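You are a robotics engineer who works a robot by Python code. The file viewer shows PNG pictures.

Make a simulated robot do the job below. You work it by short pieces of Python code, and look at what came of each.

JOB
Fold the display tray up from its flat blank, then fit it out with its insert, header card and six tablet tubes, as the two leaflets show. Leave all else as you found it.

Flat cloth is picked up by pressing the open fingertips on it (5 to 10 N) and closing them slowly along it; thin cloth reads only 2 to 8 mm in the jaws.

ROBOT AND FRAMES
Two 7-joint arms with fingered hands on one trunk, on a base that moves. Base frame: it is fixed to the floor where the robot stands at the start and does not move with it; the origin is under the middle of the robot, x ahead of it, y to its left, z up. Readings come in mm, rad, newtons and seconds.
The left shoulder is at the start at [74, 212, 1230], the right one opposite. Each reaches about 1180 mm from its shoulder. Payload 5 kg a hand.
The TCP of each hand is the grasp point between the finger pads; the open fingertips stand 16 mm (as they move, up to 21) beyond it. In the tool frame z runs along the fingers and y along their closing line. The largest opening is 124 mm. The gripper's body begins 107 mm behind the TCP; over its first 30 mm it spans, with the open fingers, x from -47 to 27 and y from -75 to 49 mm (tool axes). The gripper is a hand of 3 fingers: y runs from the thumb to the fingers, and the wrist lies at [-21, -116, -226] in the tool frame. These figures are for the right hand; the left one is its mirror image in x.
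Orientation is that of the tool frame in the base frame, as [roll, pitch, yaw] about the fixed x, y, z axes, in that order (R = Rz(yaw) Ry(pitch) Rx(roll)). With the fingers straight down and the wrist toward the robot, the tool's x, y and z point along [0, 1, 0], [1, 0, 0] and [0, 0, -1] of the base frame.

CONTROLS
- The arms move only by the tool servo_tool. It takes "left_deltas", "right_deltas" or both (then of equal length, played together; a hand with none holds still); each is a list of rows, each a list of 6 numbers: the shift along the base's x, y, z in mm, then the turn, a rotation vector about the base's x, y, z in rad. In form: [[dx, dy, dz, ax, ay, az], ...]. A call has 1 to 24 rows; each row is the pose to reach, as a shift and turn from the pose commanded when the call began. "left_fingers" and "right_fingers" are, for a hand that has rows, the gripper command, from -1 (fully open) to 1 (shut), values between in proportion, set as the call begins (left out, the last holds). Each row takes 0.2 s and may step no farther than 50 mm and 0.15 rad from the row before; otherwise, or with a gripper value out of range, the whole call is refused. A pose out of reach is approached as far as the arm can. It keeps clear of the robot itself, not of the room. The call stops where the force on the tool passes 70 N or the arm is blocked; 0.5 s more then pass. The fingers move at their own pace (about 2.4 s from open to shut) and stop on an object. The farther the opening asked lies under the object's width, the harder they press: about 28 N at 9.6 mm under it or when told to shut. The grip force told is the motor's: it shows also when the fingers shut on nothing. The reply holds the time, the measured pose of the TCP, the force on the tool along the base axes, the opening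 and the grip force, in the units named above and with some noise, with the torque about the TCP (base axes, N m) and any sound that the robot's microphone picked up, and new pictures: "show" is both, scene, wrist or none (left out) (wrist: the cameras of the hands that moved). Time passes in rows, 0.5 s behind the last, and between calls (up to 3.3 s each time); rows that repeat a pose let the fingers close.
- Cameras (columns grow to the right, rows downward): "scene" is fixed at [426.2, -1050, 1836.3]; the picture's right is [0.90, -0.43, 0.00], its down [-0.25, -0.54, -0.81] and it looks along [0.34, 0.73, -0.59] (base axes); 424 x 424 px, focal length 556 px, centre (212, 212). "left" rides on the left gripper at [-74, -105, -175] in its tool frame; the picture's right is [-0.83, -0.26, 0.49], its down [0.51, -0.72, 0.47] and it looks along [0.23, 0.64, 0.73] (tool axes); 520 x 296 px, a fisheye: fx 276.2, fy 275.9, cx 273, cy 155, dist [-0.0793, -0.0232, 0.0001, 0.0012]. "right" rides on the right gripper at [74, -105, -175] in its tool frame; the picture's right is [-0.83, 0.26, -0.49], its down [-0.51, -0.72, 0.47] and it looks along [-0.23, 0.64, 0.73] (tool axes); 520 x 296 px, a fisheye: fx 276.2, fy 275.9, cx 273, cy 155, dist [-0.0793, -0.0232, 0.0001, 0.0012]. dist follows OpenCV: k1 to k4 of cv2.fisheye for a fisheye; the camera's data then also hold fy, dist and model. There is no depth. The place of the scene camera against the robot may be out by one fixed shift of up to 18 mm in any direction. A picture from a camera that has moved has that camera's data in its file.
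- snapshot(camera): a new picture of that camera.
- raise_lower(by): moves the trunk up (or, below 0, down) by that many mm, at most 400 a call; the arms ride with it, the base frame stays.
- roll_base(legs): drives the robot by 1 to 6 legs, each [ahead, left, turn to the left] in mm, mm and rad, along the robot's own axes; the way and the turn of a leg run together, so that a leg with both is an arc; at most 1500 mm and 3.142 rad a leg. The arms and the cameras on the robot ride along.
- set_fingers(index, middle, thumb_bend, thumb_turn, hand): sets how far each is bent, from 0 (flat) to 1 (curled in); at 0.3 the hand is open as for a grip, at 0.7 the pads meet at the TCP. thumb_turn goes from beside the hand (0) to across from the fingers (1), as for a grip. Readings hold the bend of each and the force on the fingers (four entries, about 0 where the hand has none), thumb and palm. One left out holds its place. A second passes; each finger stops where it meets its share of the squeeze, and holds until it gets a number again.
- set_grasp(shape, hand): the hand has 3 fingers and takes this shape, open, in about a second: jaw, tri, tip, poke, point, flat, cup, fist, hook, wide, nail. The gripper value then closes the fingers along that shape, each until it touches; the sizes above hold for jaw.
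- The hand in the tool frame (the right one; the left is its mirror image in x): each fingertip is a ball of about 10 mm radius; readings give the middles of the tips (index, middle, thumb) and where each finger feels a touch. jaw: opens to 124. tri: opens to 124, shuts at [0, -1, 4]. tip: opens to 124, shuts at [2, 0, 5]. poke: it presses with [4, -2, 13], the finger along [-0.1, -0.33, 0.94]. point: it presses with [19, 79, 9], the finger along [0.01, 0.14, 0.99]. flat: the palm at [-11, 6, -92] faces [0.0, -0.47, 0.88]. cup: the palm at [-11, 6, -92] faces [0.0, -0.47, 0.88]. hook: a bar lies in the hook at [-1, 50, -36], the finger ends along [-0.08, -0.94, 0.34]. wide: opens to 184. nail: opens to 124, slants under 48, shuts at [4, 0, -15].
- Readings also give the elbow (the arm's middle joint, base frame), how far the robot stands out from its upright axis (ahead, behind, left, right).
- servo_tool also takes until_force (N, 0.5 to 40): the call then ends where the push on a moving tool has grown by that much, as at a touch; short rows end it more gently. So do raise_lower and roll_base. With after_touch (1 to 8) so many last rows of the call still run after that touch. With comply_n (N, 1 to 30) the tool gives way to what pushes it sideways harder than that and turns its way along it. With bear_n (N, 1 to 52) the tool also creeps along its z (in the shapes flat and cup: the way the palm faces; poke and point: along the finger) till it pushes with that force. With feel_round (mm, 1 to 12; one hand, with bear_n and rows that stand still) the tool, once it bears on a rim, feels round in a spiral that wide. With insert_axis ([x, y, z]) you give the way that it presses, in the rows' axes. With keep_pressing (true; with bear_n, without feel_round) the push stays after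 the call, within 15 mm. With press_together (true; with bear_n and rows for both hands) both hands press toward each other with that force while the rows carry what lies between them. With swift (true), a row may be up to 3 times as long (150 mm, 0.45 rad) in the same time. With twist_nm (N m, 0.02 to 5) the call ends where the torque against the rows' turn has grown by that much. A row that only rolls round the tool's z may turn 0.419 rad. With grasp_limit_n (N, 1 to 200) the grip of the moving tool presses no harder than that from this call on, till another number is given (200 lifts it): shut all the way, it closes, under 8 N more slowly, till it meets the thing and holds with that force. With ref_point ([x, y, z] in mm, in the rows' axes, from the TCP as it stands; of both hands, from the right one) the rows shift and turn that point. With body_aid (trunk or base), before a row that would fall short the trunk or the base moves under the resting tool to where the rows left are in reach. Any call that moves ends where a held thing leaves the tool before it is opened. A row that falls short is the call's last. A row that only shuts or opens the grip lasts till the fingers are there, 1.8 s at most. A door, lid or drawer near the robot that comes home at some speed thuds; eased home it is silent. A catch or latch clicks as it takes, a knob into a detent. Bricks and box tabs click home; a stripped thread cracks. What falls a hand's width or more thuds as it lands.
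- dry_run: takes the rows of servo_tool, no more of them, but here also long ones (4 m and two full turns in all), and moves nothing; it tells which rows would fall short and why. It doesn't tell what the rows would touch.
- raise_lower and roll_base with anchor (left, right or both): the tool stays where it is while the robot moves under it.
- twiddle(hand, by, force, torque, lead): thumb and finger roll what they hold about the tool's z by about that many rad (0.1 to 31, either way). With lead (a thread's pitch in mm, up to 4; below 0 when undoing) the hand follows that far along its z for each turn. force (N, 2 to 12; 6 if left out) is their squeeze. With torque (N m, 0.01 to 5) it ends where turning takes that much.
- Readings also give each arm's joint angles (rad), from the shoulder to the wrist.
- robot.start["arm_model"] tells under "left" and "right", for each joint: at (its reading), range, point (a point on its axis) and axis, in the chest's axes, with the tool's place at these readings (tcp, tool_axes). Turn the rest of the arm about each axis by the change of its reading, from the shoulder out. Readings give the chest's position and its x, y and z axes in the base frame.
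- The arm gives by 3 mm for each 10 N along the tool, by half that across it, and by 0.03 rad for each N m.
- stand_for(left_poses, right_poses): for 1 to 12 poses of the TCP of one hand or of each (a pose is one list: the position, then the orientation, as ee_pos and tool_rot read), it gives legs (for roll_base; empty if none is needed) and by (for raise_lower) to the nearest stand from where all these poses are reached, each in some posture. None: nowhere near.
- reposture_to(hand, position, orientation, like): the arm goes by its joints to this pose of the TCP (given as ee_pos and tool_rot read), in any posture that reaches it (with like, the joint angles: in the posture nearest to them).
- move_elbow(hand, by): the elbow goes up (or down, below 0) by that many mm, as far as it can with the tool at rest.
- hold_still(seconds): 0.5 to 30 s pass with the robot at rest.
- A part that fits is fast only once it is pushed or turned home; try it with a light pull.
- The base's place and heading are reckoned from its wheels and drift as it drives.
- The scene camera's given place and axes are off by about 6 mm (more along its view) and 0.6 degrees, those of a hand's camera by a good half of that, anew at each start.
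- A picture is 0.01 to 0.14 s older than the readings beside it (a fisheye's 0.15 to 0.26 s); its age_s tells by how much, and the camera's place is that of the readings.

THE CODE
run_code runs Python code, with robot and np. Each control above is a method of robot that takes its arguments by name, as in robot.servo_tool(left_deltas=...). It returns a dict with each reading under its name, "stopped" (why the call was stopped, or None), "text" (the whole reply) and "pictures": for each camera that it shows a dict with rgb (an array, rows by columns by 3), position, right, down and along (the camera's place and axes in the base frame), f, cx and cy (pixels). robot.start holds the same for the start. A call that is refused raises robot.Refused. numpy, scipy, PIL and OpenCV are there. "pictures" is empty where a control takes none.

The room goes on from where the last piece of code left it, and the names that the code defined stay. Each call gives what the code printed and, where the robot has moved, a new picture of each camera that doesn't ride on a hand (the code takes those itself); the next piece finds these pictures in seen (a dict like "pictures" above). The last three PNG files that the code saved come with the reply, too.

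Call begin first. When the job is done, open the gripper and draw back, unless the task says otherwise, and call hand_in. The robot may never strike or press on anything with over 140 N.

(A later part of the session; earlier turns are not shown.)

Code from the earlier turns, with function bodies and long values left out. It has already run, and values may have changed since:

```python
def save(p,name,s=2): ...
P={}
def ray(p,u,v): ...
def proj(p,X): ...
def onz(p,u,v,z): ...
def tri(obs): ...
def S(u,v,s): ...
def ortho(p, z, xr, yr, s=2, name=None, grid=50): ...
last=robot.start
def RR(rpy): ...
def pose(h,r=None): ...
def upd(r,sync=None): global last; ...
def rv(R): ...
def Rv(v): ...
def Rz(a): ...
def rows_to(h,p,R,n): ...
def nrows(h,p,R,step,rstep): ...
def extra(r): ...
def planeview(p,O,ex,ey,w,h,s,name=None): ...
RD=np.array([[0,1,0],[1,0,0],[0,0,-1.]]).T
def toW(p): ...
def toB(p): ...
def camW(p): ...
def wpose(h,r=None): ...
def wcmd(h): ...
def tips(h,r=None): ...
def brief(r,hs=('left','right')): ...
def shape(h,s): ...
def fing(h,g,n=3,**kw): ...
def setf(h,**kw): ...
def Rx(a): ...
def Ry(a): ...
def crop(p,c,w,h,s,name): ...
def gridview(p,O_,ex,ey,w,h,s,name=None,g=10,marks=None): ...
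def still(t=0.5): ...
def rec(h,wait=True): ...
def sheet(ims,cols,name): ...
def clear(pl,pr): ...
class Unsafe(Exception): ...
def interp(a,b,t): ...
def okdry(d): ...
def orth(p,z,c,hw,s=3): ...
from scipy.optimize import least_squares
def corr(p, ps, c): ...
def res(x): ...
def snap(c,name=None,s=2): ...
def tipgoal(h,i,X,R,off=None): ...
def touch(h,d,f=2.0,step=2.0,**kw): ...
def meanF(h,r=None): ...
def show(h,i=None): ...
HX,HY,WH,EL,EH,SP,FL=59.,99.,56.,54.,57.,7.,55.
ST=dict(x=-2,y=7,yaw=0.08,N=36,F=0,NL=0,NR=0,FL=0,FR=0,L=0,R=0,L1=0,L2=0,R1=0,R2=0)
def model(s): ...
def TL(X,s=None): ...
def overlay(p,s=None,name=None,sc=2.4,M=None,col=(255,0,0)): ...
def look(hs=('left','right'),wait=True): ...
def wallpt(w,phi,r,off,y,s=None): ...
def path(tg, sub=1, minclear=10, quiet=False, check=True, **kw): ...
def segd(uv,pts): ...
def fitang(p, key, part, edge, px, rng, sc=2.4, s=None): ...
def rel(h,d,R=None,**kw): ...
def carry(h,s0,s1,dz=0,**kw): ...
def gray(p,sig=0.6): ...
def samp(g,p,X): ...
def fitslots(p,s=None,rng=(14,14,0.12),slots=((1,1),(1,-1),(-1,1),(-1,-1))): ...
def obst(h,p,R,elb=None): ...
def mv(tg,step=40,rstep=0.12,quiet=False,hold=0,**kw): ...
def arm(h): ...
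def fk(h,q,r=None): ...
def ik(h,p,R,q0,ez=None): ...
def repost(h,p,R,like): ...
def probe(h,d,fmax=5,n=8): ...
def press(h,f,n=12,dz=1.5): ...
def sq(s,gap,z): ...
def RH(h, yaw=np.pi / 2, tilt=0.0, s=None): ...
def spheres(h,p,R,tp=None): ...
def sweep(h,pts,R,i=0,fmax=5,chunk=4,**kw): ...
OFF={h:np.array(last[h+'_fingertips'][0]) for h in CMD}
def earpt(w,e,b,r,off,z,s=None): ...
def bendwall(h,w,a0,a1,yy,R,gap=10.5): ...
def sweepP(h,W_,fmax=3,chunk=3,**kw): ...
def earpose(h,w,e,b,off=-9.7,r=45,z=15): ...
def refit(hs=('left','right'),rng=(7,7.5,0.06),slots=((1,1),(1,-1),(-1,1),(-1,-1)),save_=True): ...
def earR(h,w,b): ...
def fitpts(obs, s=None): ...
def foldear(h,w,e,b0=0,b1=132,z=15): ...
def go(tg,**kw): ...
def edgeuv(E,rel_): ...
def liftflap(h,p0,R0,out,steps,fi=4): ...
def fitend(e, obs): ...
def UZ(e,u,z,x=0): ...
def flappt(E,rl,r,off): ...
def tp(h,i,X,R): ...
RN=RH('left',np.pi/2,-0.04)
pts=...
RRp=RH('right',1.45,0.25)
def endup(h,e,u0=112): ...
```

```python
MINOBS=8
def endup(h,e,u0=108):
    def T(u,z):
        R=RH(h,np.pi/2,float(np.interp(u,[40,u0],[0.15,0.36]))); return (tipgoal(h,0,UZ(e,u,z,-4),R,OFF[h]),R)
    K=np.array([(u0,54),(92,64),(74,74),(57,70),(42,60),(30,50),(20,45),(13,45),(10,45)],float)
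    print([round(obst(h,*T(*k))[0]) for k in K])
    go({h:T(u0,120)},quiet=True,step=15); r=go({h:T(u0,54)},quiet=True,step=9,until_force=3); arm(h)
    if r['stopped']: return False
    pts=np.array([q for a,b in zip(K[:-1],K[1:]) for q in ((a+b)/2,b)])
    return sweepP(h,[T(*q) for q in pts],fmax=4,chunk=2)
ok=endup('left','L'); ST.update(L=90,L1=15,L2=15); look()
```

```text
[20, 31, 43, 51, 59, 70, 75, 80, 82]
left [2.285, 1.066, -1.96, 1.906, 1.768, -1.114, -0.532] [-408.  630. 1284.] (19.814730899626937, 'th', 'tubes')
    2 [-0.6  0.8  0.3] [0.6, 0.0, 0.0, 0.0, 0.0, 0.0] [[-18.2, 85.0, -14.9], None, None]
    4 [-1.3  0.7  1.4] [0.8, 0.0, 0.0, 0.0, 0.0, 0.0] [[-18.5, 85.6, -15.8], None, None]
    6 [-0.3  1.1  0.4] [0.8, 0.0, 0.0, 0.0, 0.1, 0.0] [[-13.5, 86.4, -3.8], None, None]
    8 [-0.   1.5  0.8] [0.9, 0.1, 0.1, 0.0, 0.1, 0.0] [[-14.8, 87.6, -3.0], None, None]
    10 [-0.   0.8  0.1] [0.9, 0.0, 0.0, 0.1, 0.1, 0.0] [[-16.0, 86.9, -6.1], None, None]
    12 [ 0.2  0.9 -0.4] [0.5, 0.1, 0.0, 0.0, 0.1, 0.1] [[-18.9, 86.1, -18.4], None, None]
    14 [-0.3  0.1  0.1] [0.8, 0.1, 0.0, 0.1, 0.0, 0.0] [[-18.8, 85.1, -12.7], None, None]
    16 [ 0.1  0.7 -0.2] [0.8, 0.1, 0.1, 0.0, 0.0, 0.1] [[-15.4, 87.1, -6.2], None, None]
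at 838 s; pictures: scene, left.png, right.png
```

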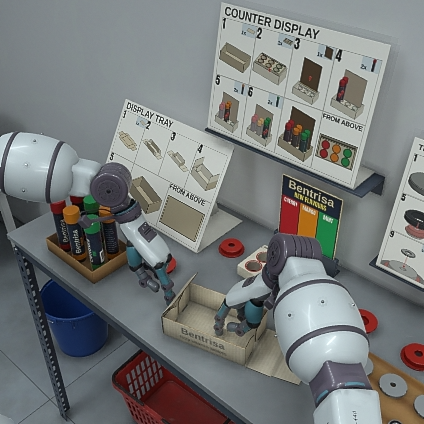

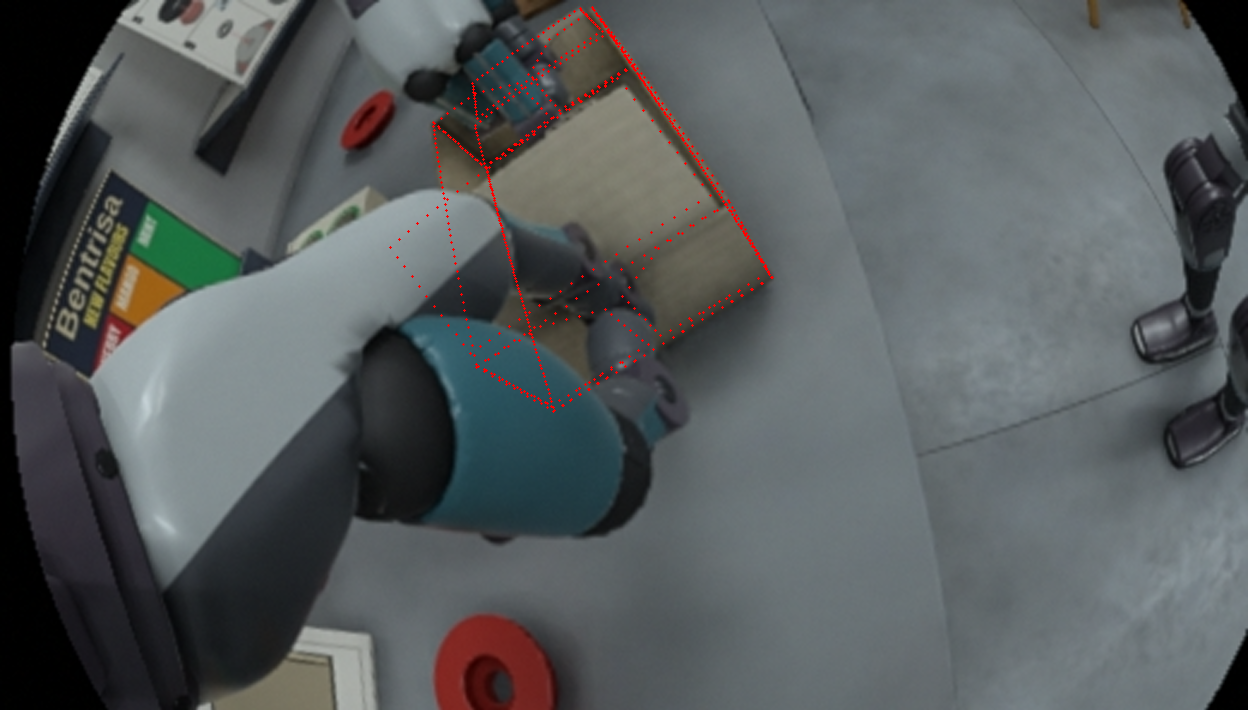

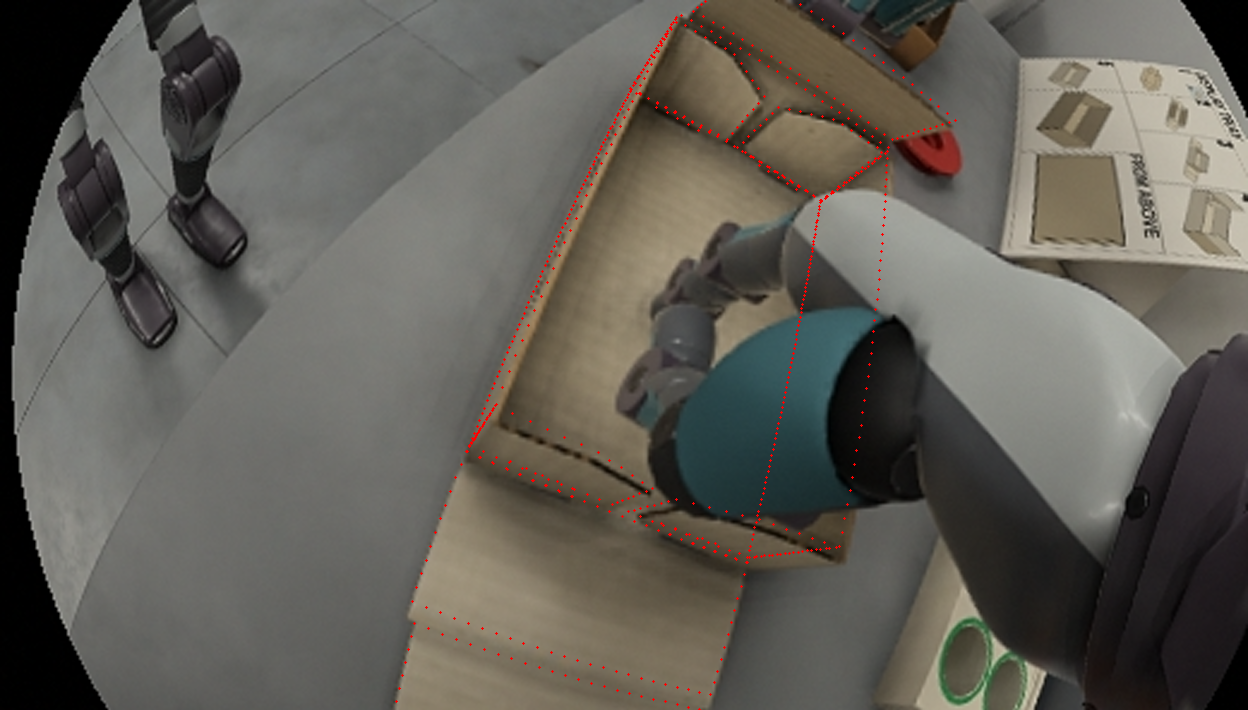

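```python
ay=Rz(ST['yaw'])@np.array([0,1.,0])
probe('left',-1.5*ay,1.8,3)
rel('left',ay*45+[0,0,-8],step=5,quiet=True); rel('left',ay*10+[0,0,100],step=12,quiet=True)
rel('right',[0,0,16],step=4,quiet=True); rel('right',[0,0,70],step=12,quiet=True); rel('right',-ay*120+[-20,0,20],quiet=True)
ST.update(L=58,L1=16,L2=16); look()
```

```text
[-75.6, 210.8, 917.4] [[-75.6, 133.2, 906.5], [-62.8, 212.8, 987.6], [-88.6, 166.1, 944.0]] [0.2, 0.9, 0.3] [0.5, 0.1, 0.1, 0.1, 0.1, 0.1] [[-14.1, 86.3, -2.4], None, None] 
[-75.2, 209.4, 917.4] [[-74.5, 132.1, 906.4], [-61.9, 211.2, 987.6], [-87.7, 164.2, 944.2]] [-0.4, 2.2, 0.6] [2.8, 0.0, 0.0, 0.0, 0.0, 0.0] [[-16.1, 84.8, -5.4], None, None]
at 849 s; pictures: scene, left.png, right.png
```

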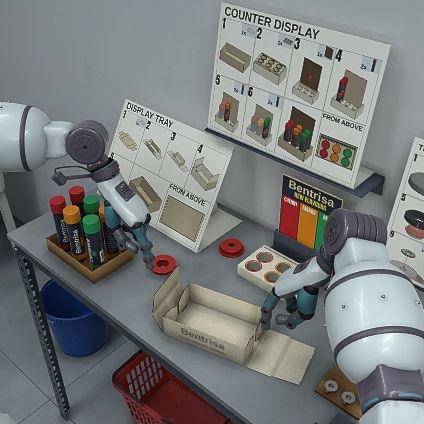

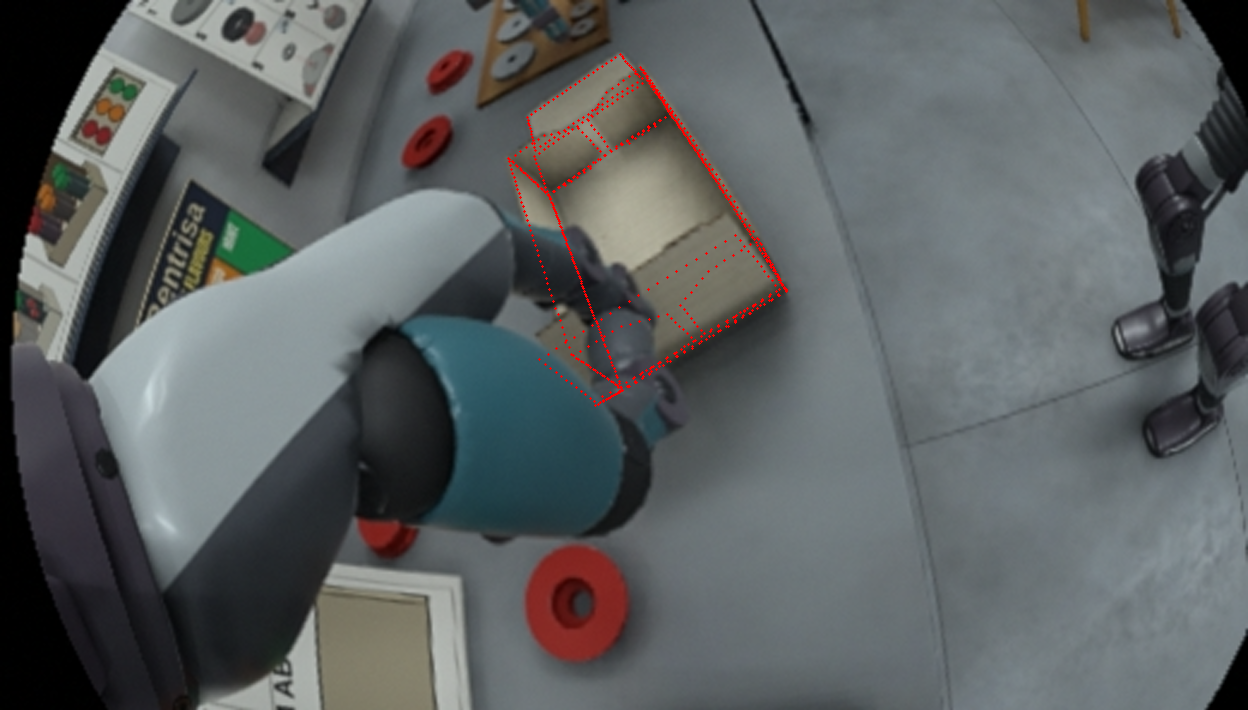

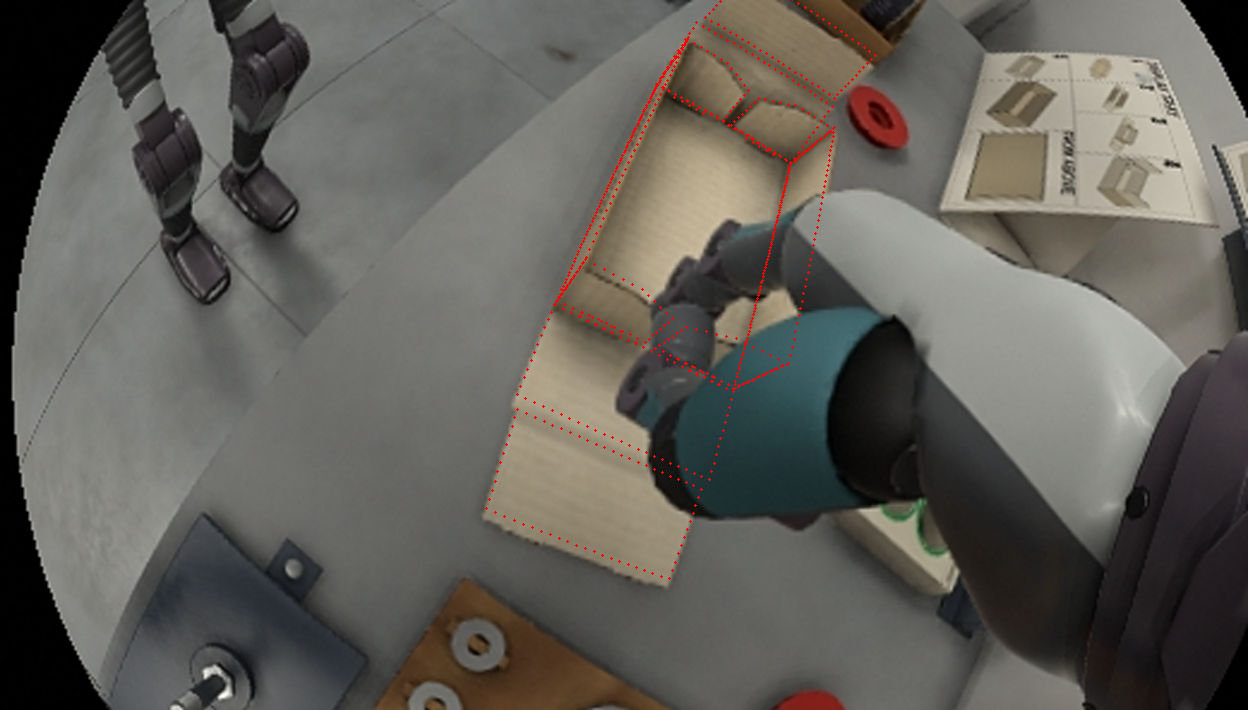

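```python
q=fitpts([(P['right'],(483,518),(-53,-218,0)),(P['right'],(667,587),(53,-218,0)),(P['right'],(513,405),(-59.5,-157,0)),(P['left'],(620,53),(-53,-218,0)),(P['left'],(528,115),(53,-218,0)),(P['left'],(786,290),(-59,99,0))])
ST.update(x=q[0],y=q[1],yaw=q[2])
R=RH('right',1.45,0.1); T=lambda u,z:(tipgoal('right',0,UZ('R',u,z,0),R,OFF['right']),R)
go({'right':T(20,90)},quiet=True); go({'right':T(20,20)},quiet=True,step=9,until_force=3)
go({'right':T(-32,20)},step=4); go({'right':T(-18,20)},step=4,quiet=True); go({'right':T(-14,100)},step=12,quiet=True)
go({'right':([-10,-190,990],Rz(1.35)@RD)},quiet=True)
ST.update(x=ST['x']+34*ay[0],y=ST['y']+34*ay[1]); look()
```

```text
fit [-39.428  26.382   0.27 ] [ 0.2 -0.8 -0.2 -0.6  0.1 -0.9 -0.7 -0.4 -0.9 -0.2 -1.5 -2. ]
t=856.2 stop=None
 r p=[7.2, -111.7, 887.4] F=[-0.0, 0.2, 0.0] T=[0.03, -0.0, 0.01] w=119.1 g=0.1 ff=[0.1, 0.0, 0.1, 0.0, 0.0, 0.0] tips=[[-24.0, -37.9, 878.6], [21.0, -110.5, 958.2], [-22.5, -75.6, 916.7]]
at 861 s; pictures: scene, left.png, right.png
```

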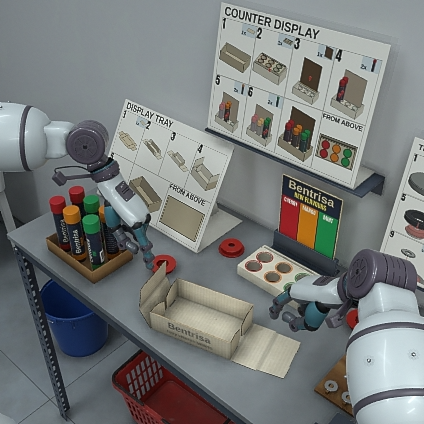

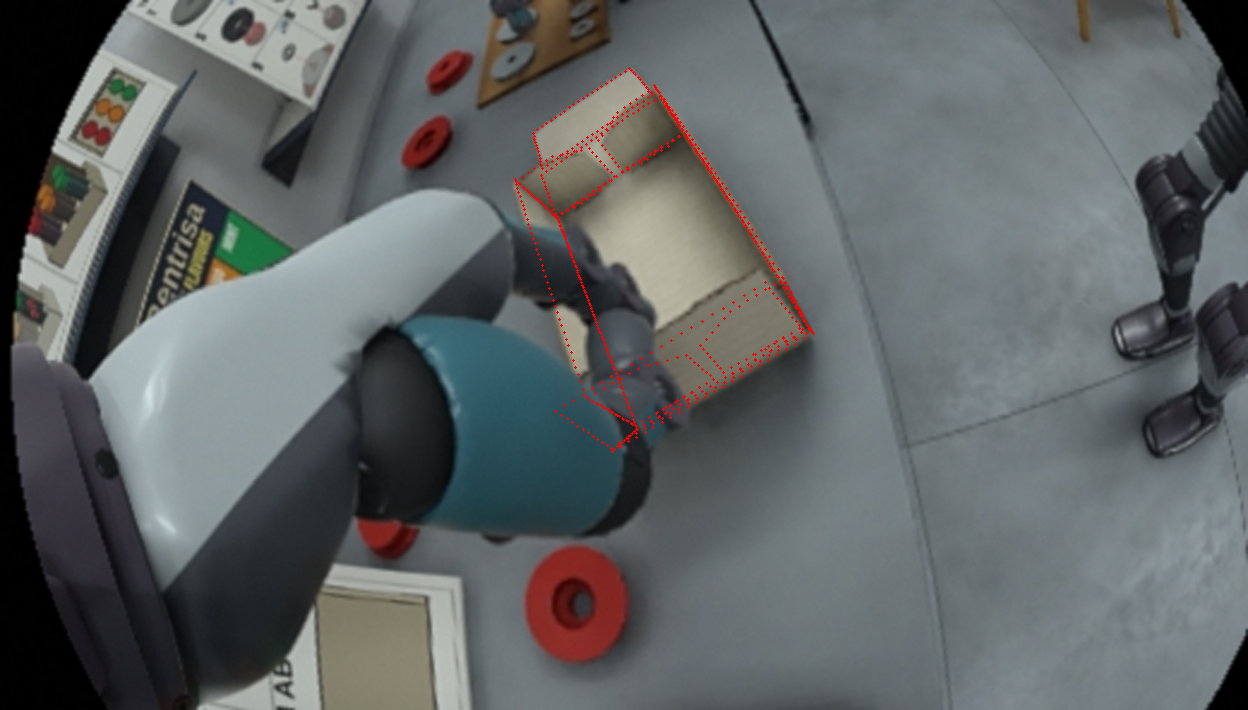

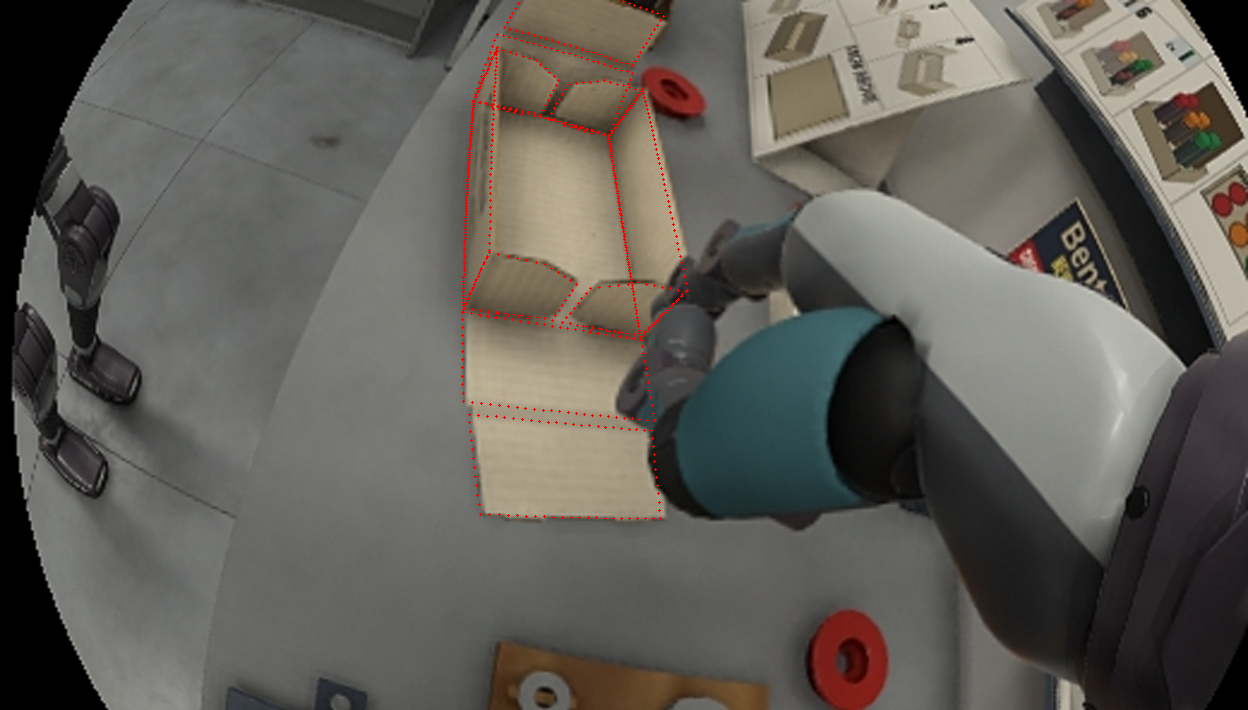

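```python
ST.update(L=60,L1=17,L2=17)
RLp=RH('left',1.5,0.36)
go({'left':(tipgoal('left',0,TL([-6,5,135]),RLp,OFF['left']),RLp)},quiet=True)
go({'left':(tipgoal('left',0,TL([-6,5,17]),RLp,OFF['left']),RLp)},step=10,until_force=3,quiet=True); still()
press('left',20)
shape('right','nail'); fing('right',0.12,8); still(); print(last['right_fingertips'])
RN=RH('right',np.pi/2,-0.07)
pr=tipgoal('right',2,TL([0,-218-14,16]),RN); print(obst('right',pr,RN))
go({'right':(pr+[0,0,70],RN)},quiet=True); arm('right')
go({'right':(pr,RN)},step=8,quiet=True,until_force=3); arm('right')
probe('right',[0,0,-1],4,10)
probe('right',1.5*ay,8,14); print(last['right_fingertips'])
look()
```

```text
[-62.3 136.  887. ] [[-54.8, 61.0, 872.4], [-68.2, 86.2, 915.4]] [-2.4  6.9 20.2] [20.0, 0.1, 0.1, 0.1, 0.0, 0.0] [[-14.1, 85.2, 7.9], None, None] 
[[2.5, 36.7, -10.1], [-12.8, -3.9, -55.9], [2.2, -38.2, -9.8]]
(38.385069729550196, 'fore190', 'jig')
right [1.588, 0.688, -1.033, 1.45, 1.861, -1.478, -1.185] [-313. -480. 1089.] (64.98565561244996, 'fore190', 'jig')
right [1.518, 0.675, -1.058, 1.414, 1.824, -1.417, -1.258] [-320. -474. 1059.] (12.334764068503148, 'fore190', 'jig')
[5.1, -126.5, 868.9] [[-8.3, -92.2, 881.0], [17.9, -130.2, 924.0], [12.1, -164.0, 875.5]] [0.1, -0.6, -0.1] [0.1, 0.0, 0.1, 0.0, 0.1, 0.0] None 
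[5.1, -126.5, 867.9] [[-8.6, -91.3, 880.1], [17.6, -129.3, 923.1], [11.8, -163.2, 874.6]] [0.2, 0.1, -0.3] [0.0, 0.0, 0.1, 0.1, 0.0, 0.1] None 
[5.1, -126.5, 866.9] [[-9.5, -93.3, 879.7], [16.7, -131.3, 922.7], [10.9, -165.2, 874.2]] [0.2, 0.7, 0.2] [0.0, 0.0, 0.0, 0.0, 0.0, 0.0] None 
[5.1, -126.5, 865.9] [[-8.5, -93.0, 879.7], [17.8, -131.0, 922.7], [12.0, -164.8, 874.2]] [0.3, -0.4, 0.1] [0.0, 0.1, 0.0, 0.0, 0.0, 0.0] None 
[5.1, -126.5, 864.9] [[-6.9, -94.8, 878.0], [19.4, -132.9, 920.9], [13.5, -166.7, 872.3]] [-0.1, -0.1, 0.2] [0.1, 0.1, 0.0, 0.0, 0.0, 0.0] None 
[5.1, -126.5, 863.9] [[-6.8, -92.3, 875.3], [19.4, -130.3, 918.3], [13.6, -164.1, 869.8]] [-0.1, -0.2, 0.2] [0.0, 0.0, 0.0, 0.0, 0.2, 0.0] None 
[5.1, -126.5, 862.9] [[-7.6, -92.8, 877.3], [18.7, -130.6, 920.4], [13.1, -164.6, 872.0]] [0.2, -0.2, 2.8] [0.1, 0.1, 0.1, 0.0, 2.9, 0.0] [None, None, [-3.0, -33.0, 2.1]] 
[5.1, -126.5, 861.9] [[-7.6, -92.4, 875.6], [18.7, -130.1, 918.8], [14.0, -165.0, 872.3]] [0.2, -0.5, 4.1] [0.0, 0.0, 0.1, 0.1, 4.4, 0.0] [None, None, [-3.0, -33.6, 1.4]] 
[4.7, -125.0, 861.9] [[-7.5, -92.1, 875.8], [18.7, -129.8, 919.0], [13.9, -165.0, 872.1]] [1.1, -1.4, 6.3] [0.1, 0.1, 0.1, 0.0, 6.1, 0.0] [None, None, [-3.2, -34.7, 2.5]] 
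[4.3, -123.6, 861.9] [[-7.6, -89.7, 876.3], [18.6, -127.5, 919.5], [12.9, -160.9, 872.6]] [0.2, -1.2, 4.4] [0.0, 0.0, 0.1, 0.1, 4.6, 0.0] [None, None, [-3.0, -33.4, 2.2]] 
[3.9, -122.1, 861.9] [[-8.7, -89.7, 876.5], [17.4, -127.5, 919.7], [11.8, -160.8, 872.8]] [0.2, -1.4, 6.1] [0.1, 0.0, 0.0, 0.1, 6.0, 0.0] [None, None, [-3.8, -33.2, 1.8]] 
[3.5, -120.7, 861.9] [[-9.0, -87.5, 875.5], [17.3, -125.2, 918.7], [11.5, -158.6, 871.8]] [-0.1, -1.3, 4.4] [0.0, 0.1, 0.0, 0.0, 4.6, 0.1] [None, None, [-2.6, -33.5, 2.0]] 
[3.1, -119.2, 861.9] [[-10.0, -86.7, 876.9], [16.2, -124.5, 920.1], [10.8, -158.0, 873.4]] [-0.2, -1.5, 4.2] [0.0, 0.0, 0.1, 0.0, 3.9, 0.1] [None, None, [-4.0, -33.3, 1.5]] 
[2.7, -117.8, 861.9] [[-10.6, -86.2, 875.7], [15.6, -124.1, 918.8], [10.2, -157.6, 872.1]] [0.6, -3.2, 4.2] [0.0, 0.1, 0.0, 0.1, 7.3, 0.1] [None, None, [-1.0, -33.9, 0.5]] 
[2.3, -116.4, 861.9] [[-9.3, -85.1, 876.3], [16.7, -122.9, 919.6], [11.9, -157.0, 873.2]] [0.6, -5.5, 5.3] [0.1, 0.0, 0.1, 0.0, 13.6, 0.0] [None, None, [1.7, -34.9, 1.0]] 
[1.9, -114.9, 861.9] [[-9.6, -84.6, 876.3], [16.3, -122.4, 919.7], [12.0, -156.7, 872.2]] [1.7, -7.7, 6.3] [0.0, 0.0, 0.0, 0.0, 18.0, 0.1] [None, None, [1.8, -35.7, 0.9]] 
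[1.5, -113.5, 861.9] [[-9.8, -84.2, 876.3], [16.1, -121.9, 919.7], [11.9, -156.2, 872.2]] [2.3, -10.8, 6.6] [0.0, 0.0, 0.0, 0.0, 24.1, 0.0] [None, None, [2.6, -35.4, 1.1]] 
[[2.5, 36.7, -10.1], [-12.8, -3.9, -55.9], [1.0, -38.6, -10.6]]
at 905 s; pictures: scene, left.png, right.png
```

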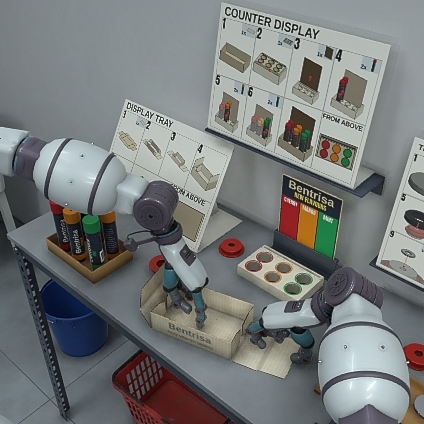

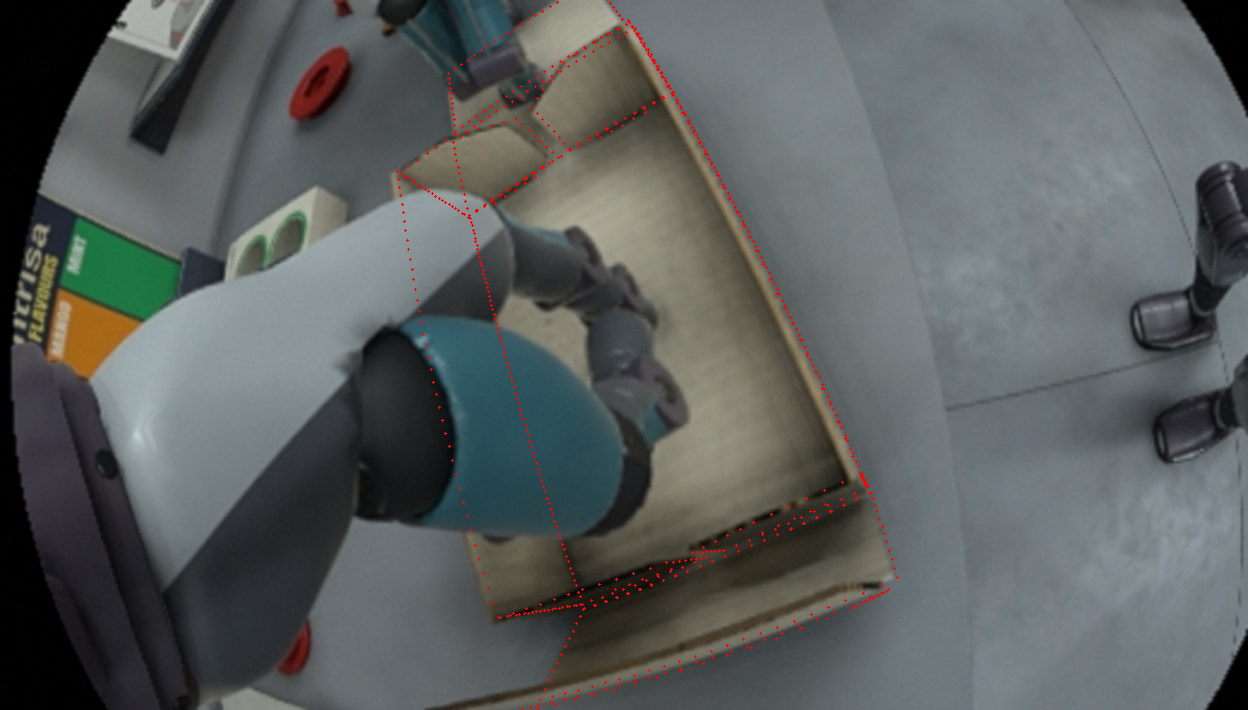

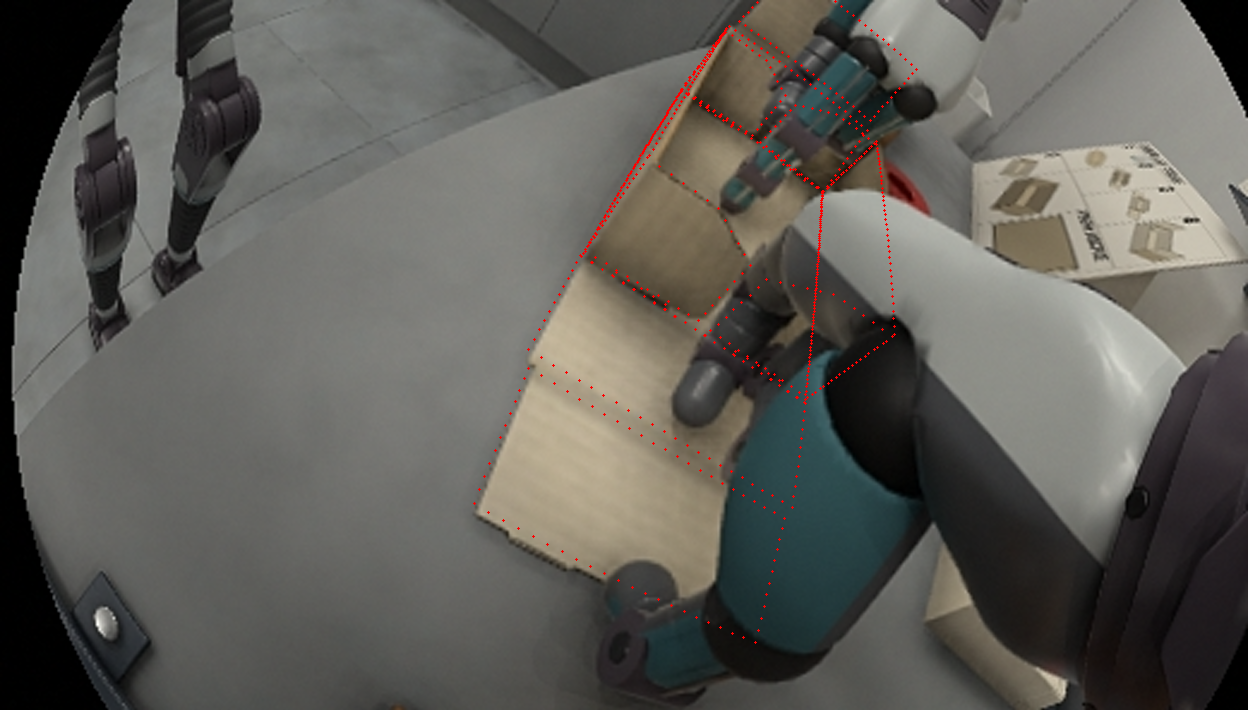

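```python
p0,R0=wcmd('right')
ok=liftflap('right',p0,R0,-ay,[(0,0,1),(0,6,1.5),(0,13,2),(0,21,2),(0,30,2),(0,40,2),(0,50,2),(0,58,2),(4,62,2),(8,62,2)])
rel('right',-ay*10+[0,0,10],step=3,quiet=True); rel('right',-ay*35+[0,0,20],step=10,quiet=True)
r=upd(robot.move_elbow(hand='right',by=90)); arm('right'); print(extra(r))
ST.update(R=0,R1=15,R2=15); look(); brief(last)
```

```text
0 0 [   1.8 -114.4  864.4] [13.0, -155.9, 873.4] [ 4.1 -9.   0.8] [0.1, 0.0, 0.1, 0.0, 21.2, 0.0] [None, None, [3.7, -34.4, 0.0]] 
0 6 [   1.9 -114.6  870.5] [12.8, -156.4, 878.3] [ 3.1 -8.4  1. ] [0.0, 0.1, 0.0, 0.0, 22.9, 0.1] [None, None, [4.9, -35.6, -0.4]] 
0 13 [   1.7 -114.   877.6] [12.3, -155.2, 885.0] [ 2.8 -7.1  2.1] [0.0, 0.1, 0.1, 0.0, 23.0, 0.0] [None, None, [3.7, -33.7, 0.1]] 
0 21 [   1.1 -111.8  885.4] [10.6, -153.7, 893.1] [ 2.3 -6.4  1.4] [0.0, 0.0, 0.0, 0.0, 23.2, 0.0] [None, None, [2.9, -34.2, -0.2]] 
0 30 [   0.1 -108.1  893.7] [9.9, -149.0, 902.6] [ 1.8 -7.   2.5] [0.1, 0.1, 0.1, 0.1, 18.5, 0.1] [None, None, [0.0, -32.7, 0.0]] 
0 40 [  -1.5 -102.6  902.1] [8.6, -142.3, 911.8] [ 1.7 -4.4  3.8] [0.1, 0.0, 0.1, 0.1, 8.7, 0.0] [None, None, [-2.6, -31.4, -0.5]] 
0 50 [ -3.3 -95.8 909.5] [6.0, -133.5, 918.9] [ 1.5 -2.4  1.7] [0.1, 0.0, 0.0, 0.0, 4.8, 0.1] [None, None, [-2.9, -30.8, -1.2]] 
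0 58 [ -5.  -89.6 914.4] [4.7, -127.7, 923.0] [ 0.2 -1.3  1.6] [0.1, 0.0, 0.0, 0.1, 3.6, 0.1] [None, None, [-1.8, -32.2, -0.9]] 
4 62 [ -7.  -82.6 922.6] [1.7, -120.1, 929.9] [-0.1 -1.5  1.2] [0.0, 0.1, 0.0, 0.0, 1.3, 0.0] [None, None, [-2.8, -32.0, -0.9]] 
8 62 [ -8.1 -78.5 928.4] [0.8, -115.5, 935.7] [ 0.2 -0.8 -0.1] [0.1, 0.0, 0.1, 0.0, 0.9, 0.0] [None, None, [-1.8, -32.0, -2.5]] 
right [1.883, 0.754, -1.468, 1.464, 2.129, -1.276, -1.253] [-300. -501. 1186.] (114.9396963958144, 'wrist', 'leaf3')

t=919.3 stop=None
 l p=[-61.3, 134.6, 895.6] F=[-1.3, 2.7, 17.4] T=[-1.25, -0.25, -0.07] w=118.6 g=0.1 ff=[17.1, 0.0, 0.0, 0.0, 0.1, 0.1] tips=[[-54.6, 58.7, 871.1], [-43.5, 126.6, 964.2], [-68.2, 84.9, 915.0]]
 r p=[2.6, -122.1, 957.5] F=[0.7, 0.2, -0.6] T=[0.02, 0.01, 0.03] w=53.9 g=0.0 ff=[0.0, 0.0, 0.0, 0.0, 0.0, 0.0] tips=[[-9.5, -88.3, 970.2], [16.8, -126.3, 1013.0], [11.4, -160.0, 966.2]]
at 919 s; pictures: scene, left.png, right.png
```

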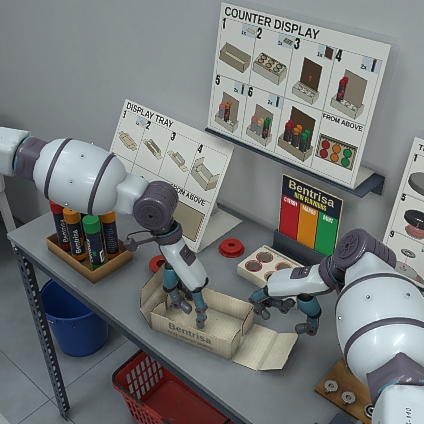

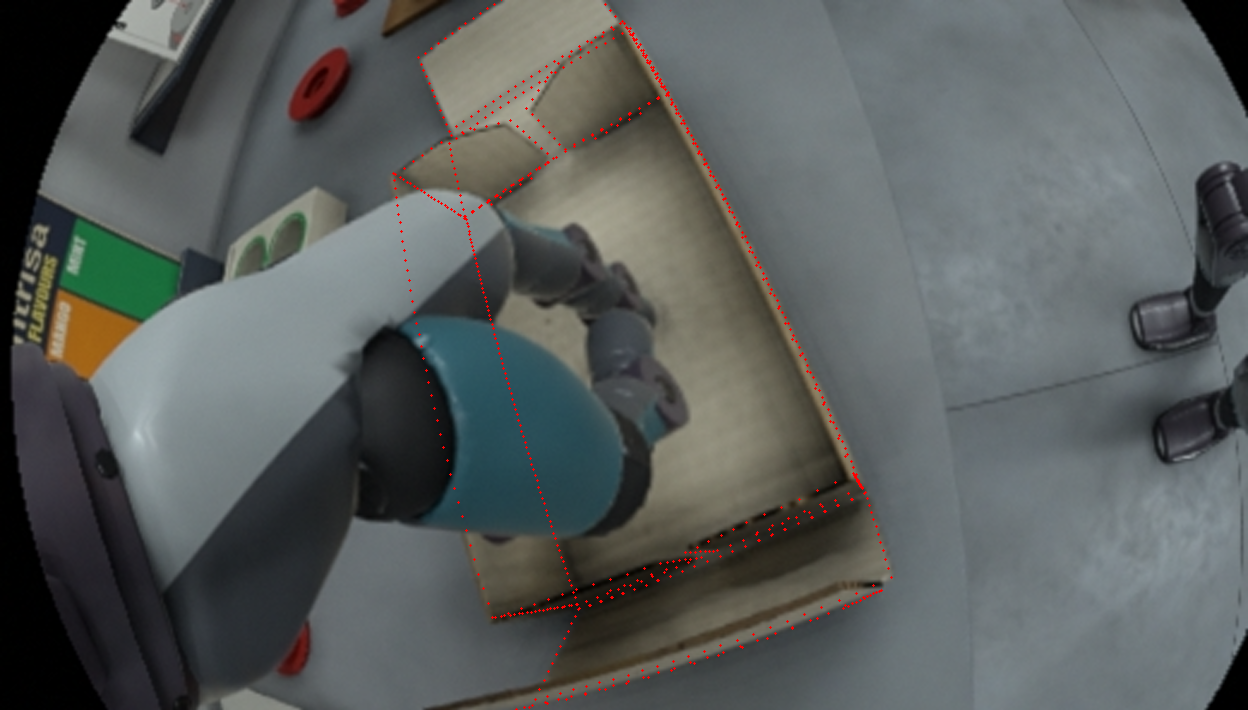

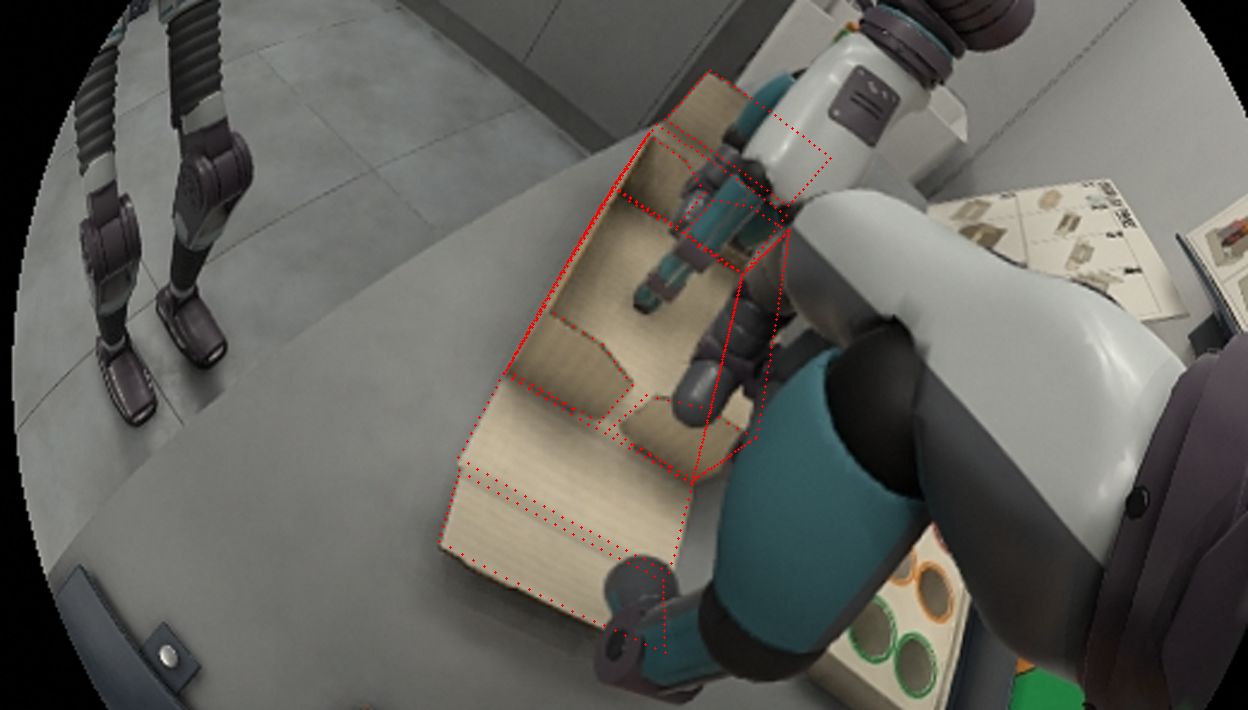

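```python
RN=RH('right',np.pi/2,-0.04)
go({'right':tp('right',2,UZ('R',130,70),RN)},quiet=True,step=15)
go({'right':tp('right',2,UZ('R',130,15),RN)},quiet=True,step=7,until_force=3); arm('right')
pts=[(124,15),(116,15),(108,16)]+[tuple(flappt(E,rl,44,11)) for E,rl in [(6,30),(10,36),(14,42),(19,45),(24,47),(29,48),(35,49),(41,50),(47,50)]]
print(clear(wcmd('left'),tp('right',2,UZ('R',*pts[-1]),RN)))
ok=sweepP('right',[tp('right',2,UZ('R',*q),RN) for q in pts],fmax=3)
if ok:
    path({'right':[tp('right',2,UZ('R',*q),RN) for q in [(58,88),(74,82),(88,76),(102,70),(116,68),(126,74),(128,92)]]},quiet=True)
    rel('right',[0,0,50],step=12,quiet=True)
    shape('right','jaw'); fing('right',0.3,8); still(); print(last['right_fingertips'])
    ST.update(R=24,R1=15,R2=15); look()
```

```text
right [1.799, 0.731, -1.513, 1.424, 2.075, -1.199, -1.326] [-301. -491. 1150.] (50.990407975539256, 'fore190', 'jig')
(np.float64(41.12025740948275), 'mcp1', 'mid0')
    3 [ 0.4 -0.4  0.4] [0.0, 0.0, 0.0, 0.0, 0.2, 0.0] None
    6 [ 0.4 -0.6 -0.4] [0.1, 0.1, 0.0, 0.0, 0.4, 0.0] [None, None, [2.1, -28.9, -16.0]]
    9 [-0.6  0.3  0.2] [0.0, 0.0, 0.0, 0.0, 0.5, 0.1] [None, None, [1.1, -28.0, -12.3]]
    12 [ 0.1 -0.1 -0.1] [0.0, 0.0, 0.1, 0.0, 0.4, 0.0] [None, None, [2.1, -28.0, -8.8]]
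[[7.8, 31.2, 4.8], [-14.7, 30.5, 5.3], [-0.1, -32.9, 4.3]]
at 936 s; pictures: scene, left.png, right.png
```

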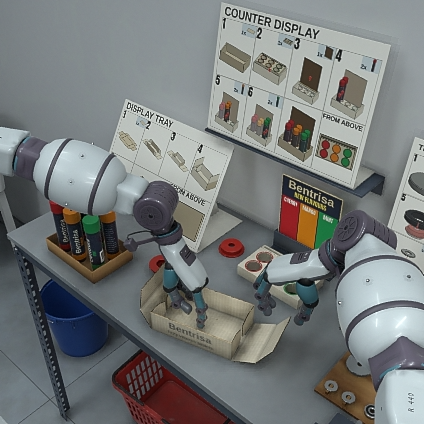

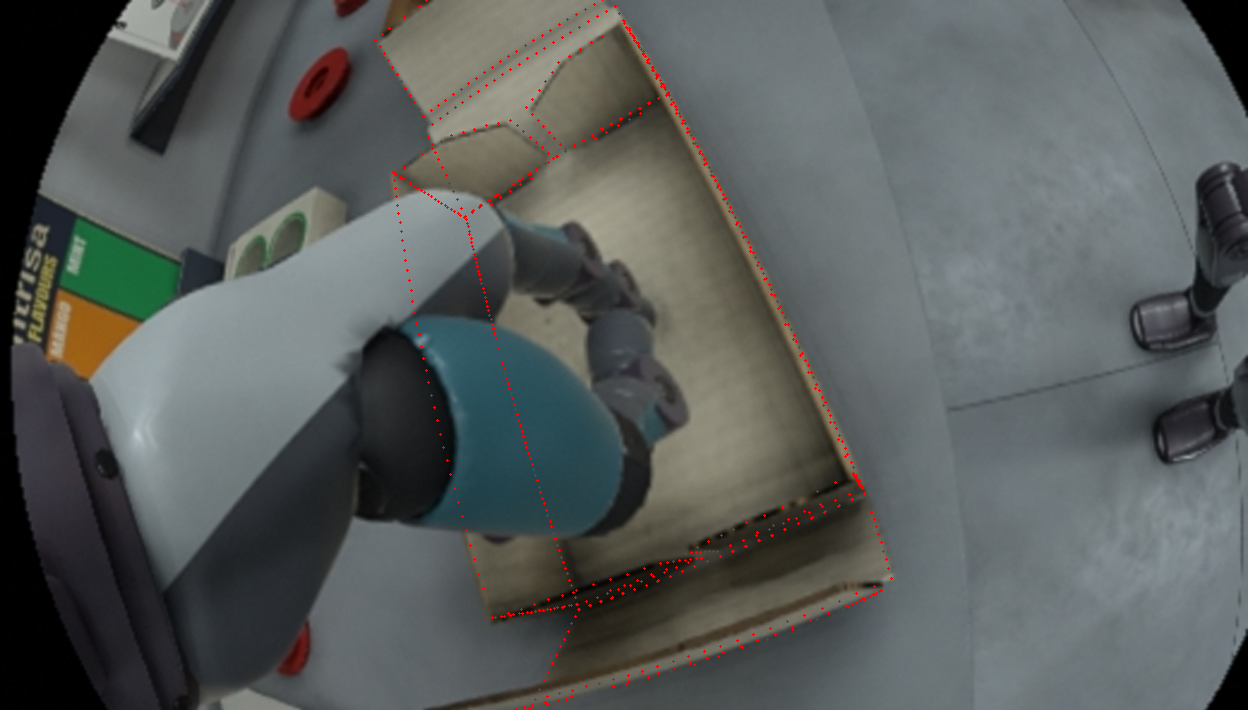

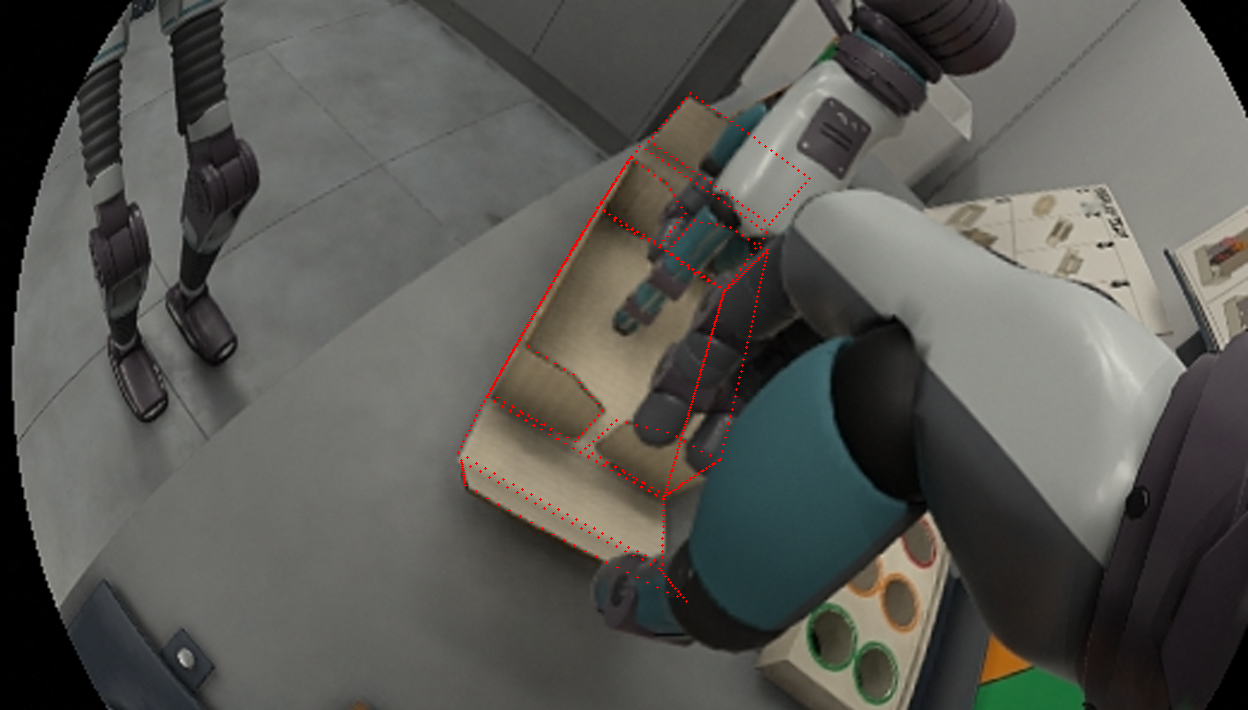

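```python
shape('right','point'); still(1.5)
ok=endup('right','R')
if ok:
    probe('right',1.5*ay,1.8,3)
    ST.update(R=90,R1=16,R2=16); look()
```

```text
[108, 109, 111, 113, 114, 120, 118, 119, 119]
right [2.025, 0.721, -1.642, 1.433, 1.833, -1.372, -1.173] [-286. -488. 1228.] (108.24992725788576, 'wrist', 'leaf3')
    2 [-0.  -0.3 -0.2] [0.5, 0.0, 0.1, 0.1, 0.0, 0.1] [[18.7, 85.0, -21.6], None, None]
    4 [-0.8 -0.6  0. ] [0.3, 0.1, 0.0, 0.0, 0.1, 0.0] None
    6 [ 0.3 -1.  -0.7] [0.3, 0.0, 0.0, 0.0, 0.0, 0.1] [[18.8, 84.9, -21.8], None, None]
    8 [-0.1 -0.7  1. ] [1.4, 0.0, 0.1, 0.0, 0.1, 0.0] [[14.6, 85.8, -1.1], None, None]
    10 [ 0.2 -0.7  0.2] [0.6, 0.0, 0.0, 0.0, 0.0, 0.0] [[18.7, 85.9, -11.4], None, None]
    12 [ 0.  -0.8  1.1] [0.7, 0.1, 0.0, 0.0, 0.0, 0.1] [[18.7, 84.2, -18.1], None, None]
    14 [ 0.9 -1.3  0. ] [1.6, 0.0, 0.0, 0.0, 0.0, 0.0] [[14.6, 86.3, -2.0], None, None]
    16 [ 1.8 -4.2  1.2] [5.0, 0.1, 0.0, 0.0, 0.1, 0.1] [[14.2, 84.6, -2.5], None, None]
   HALT
at 952 s; pictures: scene
```

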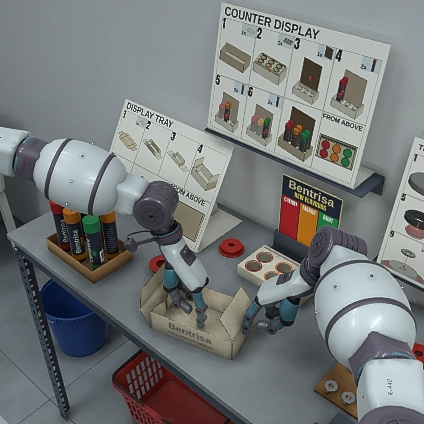

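```python
import inspect
ay=Rz(ST['yaw'])@np.array([0,1.,0])
r=rel('right',-ay*45,step=6,quiet=True); brief(r)
r=rel('right',[0,0,70],step=15,quiet=True); brief(r)
ST['R']=60
look()
```

```text
t=954.3 stop=None
 l p=[-61.3, 133.8, 896.4] F=[0.1, 2.0, 16.4] T=[-1.3, -0.23, 0.06] w=0.1 g=0.0 ff=[16.5, 0.1, 0.0, 0.0, 0.0, 0.0] tips=[[-54.6, 59.0, 871.4], [-43.5, 125.8, 965.0], [-68.2, 84.2, 915.8]]
 r p=[27.1, -160.1, 917.0] F=[0.3, 0.1, 0.5] T=[0.01, -0.0, 0.0] w=0.4 g=0.1 ff=[0.1, 0.0, 0.1, 0.0, 0.0, 0.0] tips=[[-12.2, -91.7, 905.8], [40.4, -155.6, 987.1], [-6.3, -126.0, 943.8]]
t=955.9 stop=None
 l p=[-61.1, 133.5, 896.2] F=[-1.2, 0.9, 16.7] T=[-1.28, -0.19, 0.02] w=0.1 g=0.0 ff=[16.9, 0.0, 0.0, 0.0, 0.0, 0.1] tips=[[-54.3, 58.6, 872.6], [-43.3, 125.6, 964.8], [-67.9, 83.9, 915.7]]
 r p=[28.0, -159.3, 987.9] F=[0.4, 0.8, 0.8] T=[0.02, -0.01, 0.02] w=0.4 g=0.0 ff=[0.0, 0.1, 0.0, 0.1, 0.0, 0.0] tips=[[-11.2, -91.0, 976.4], [41.1, -154.7, 1058.0], [-5.4, -125.2, 1014.5]]
at 956 s; pictures: scene, left.png, right.png
```

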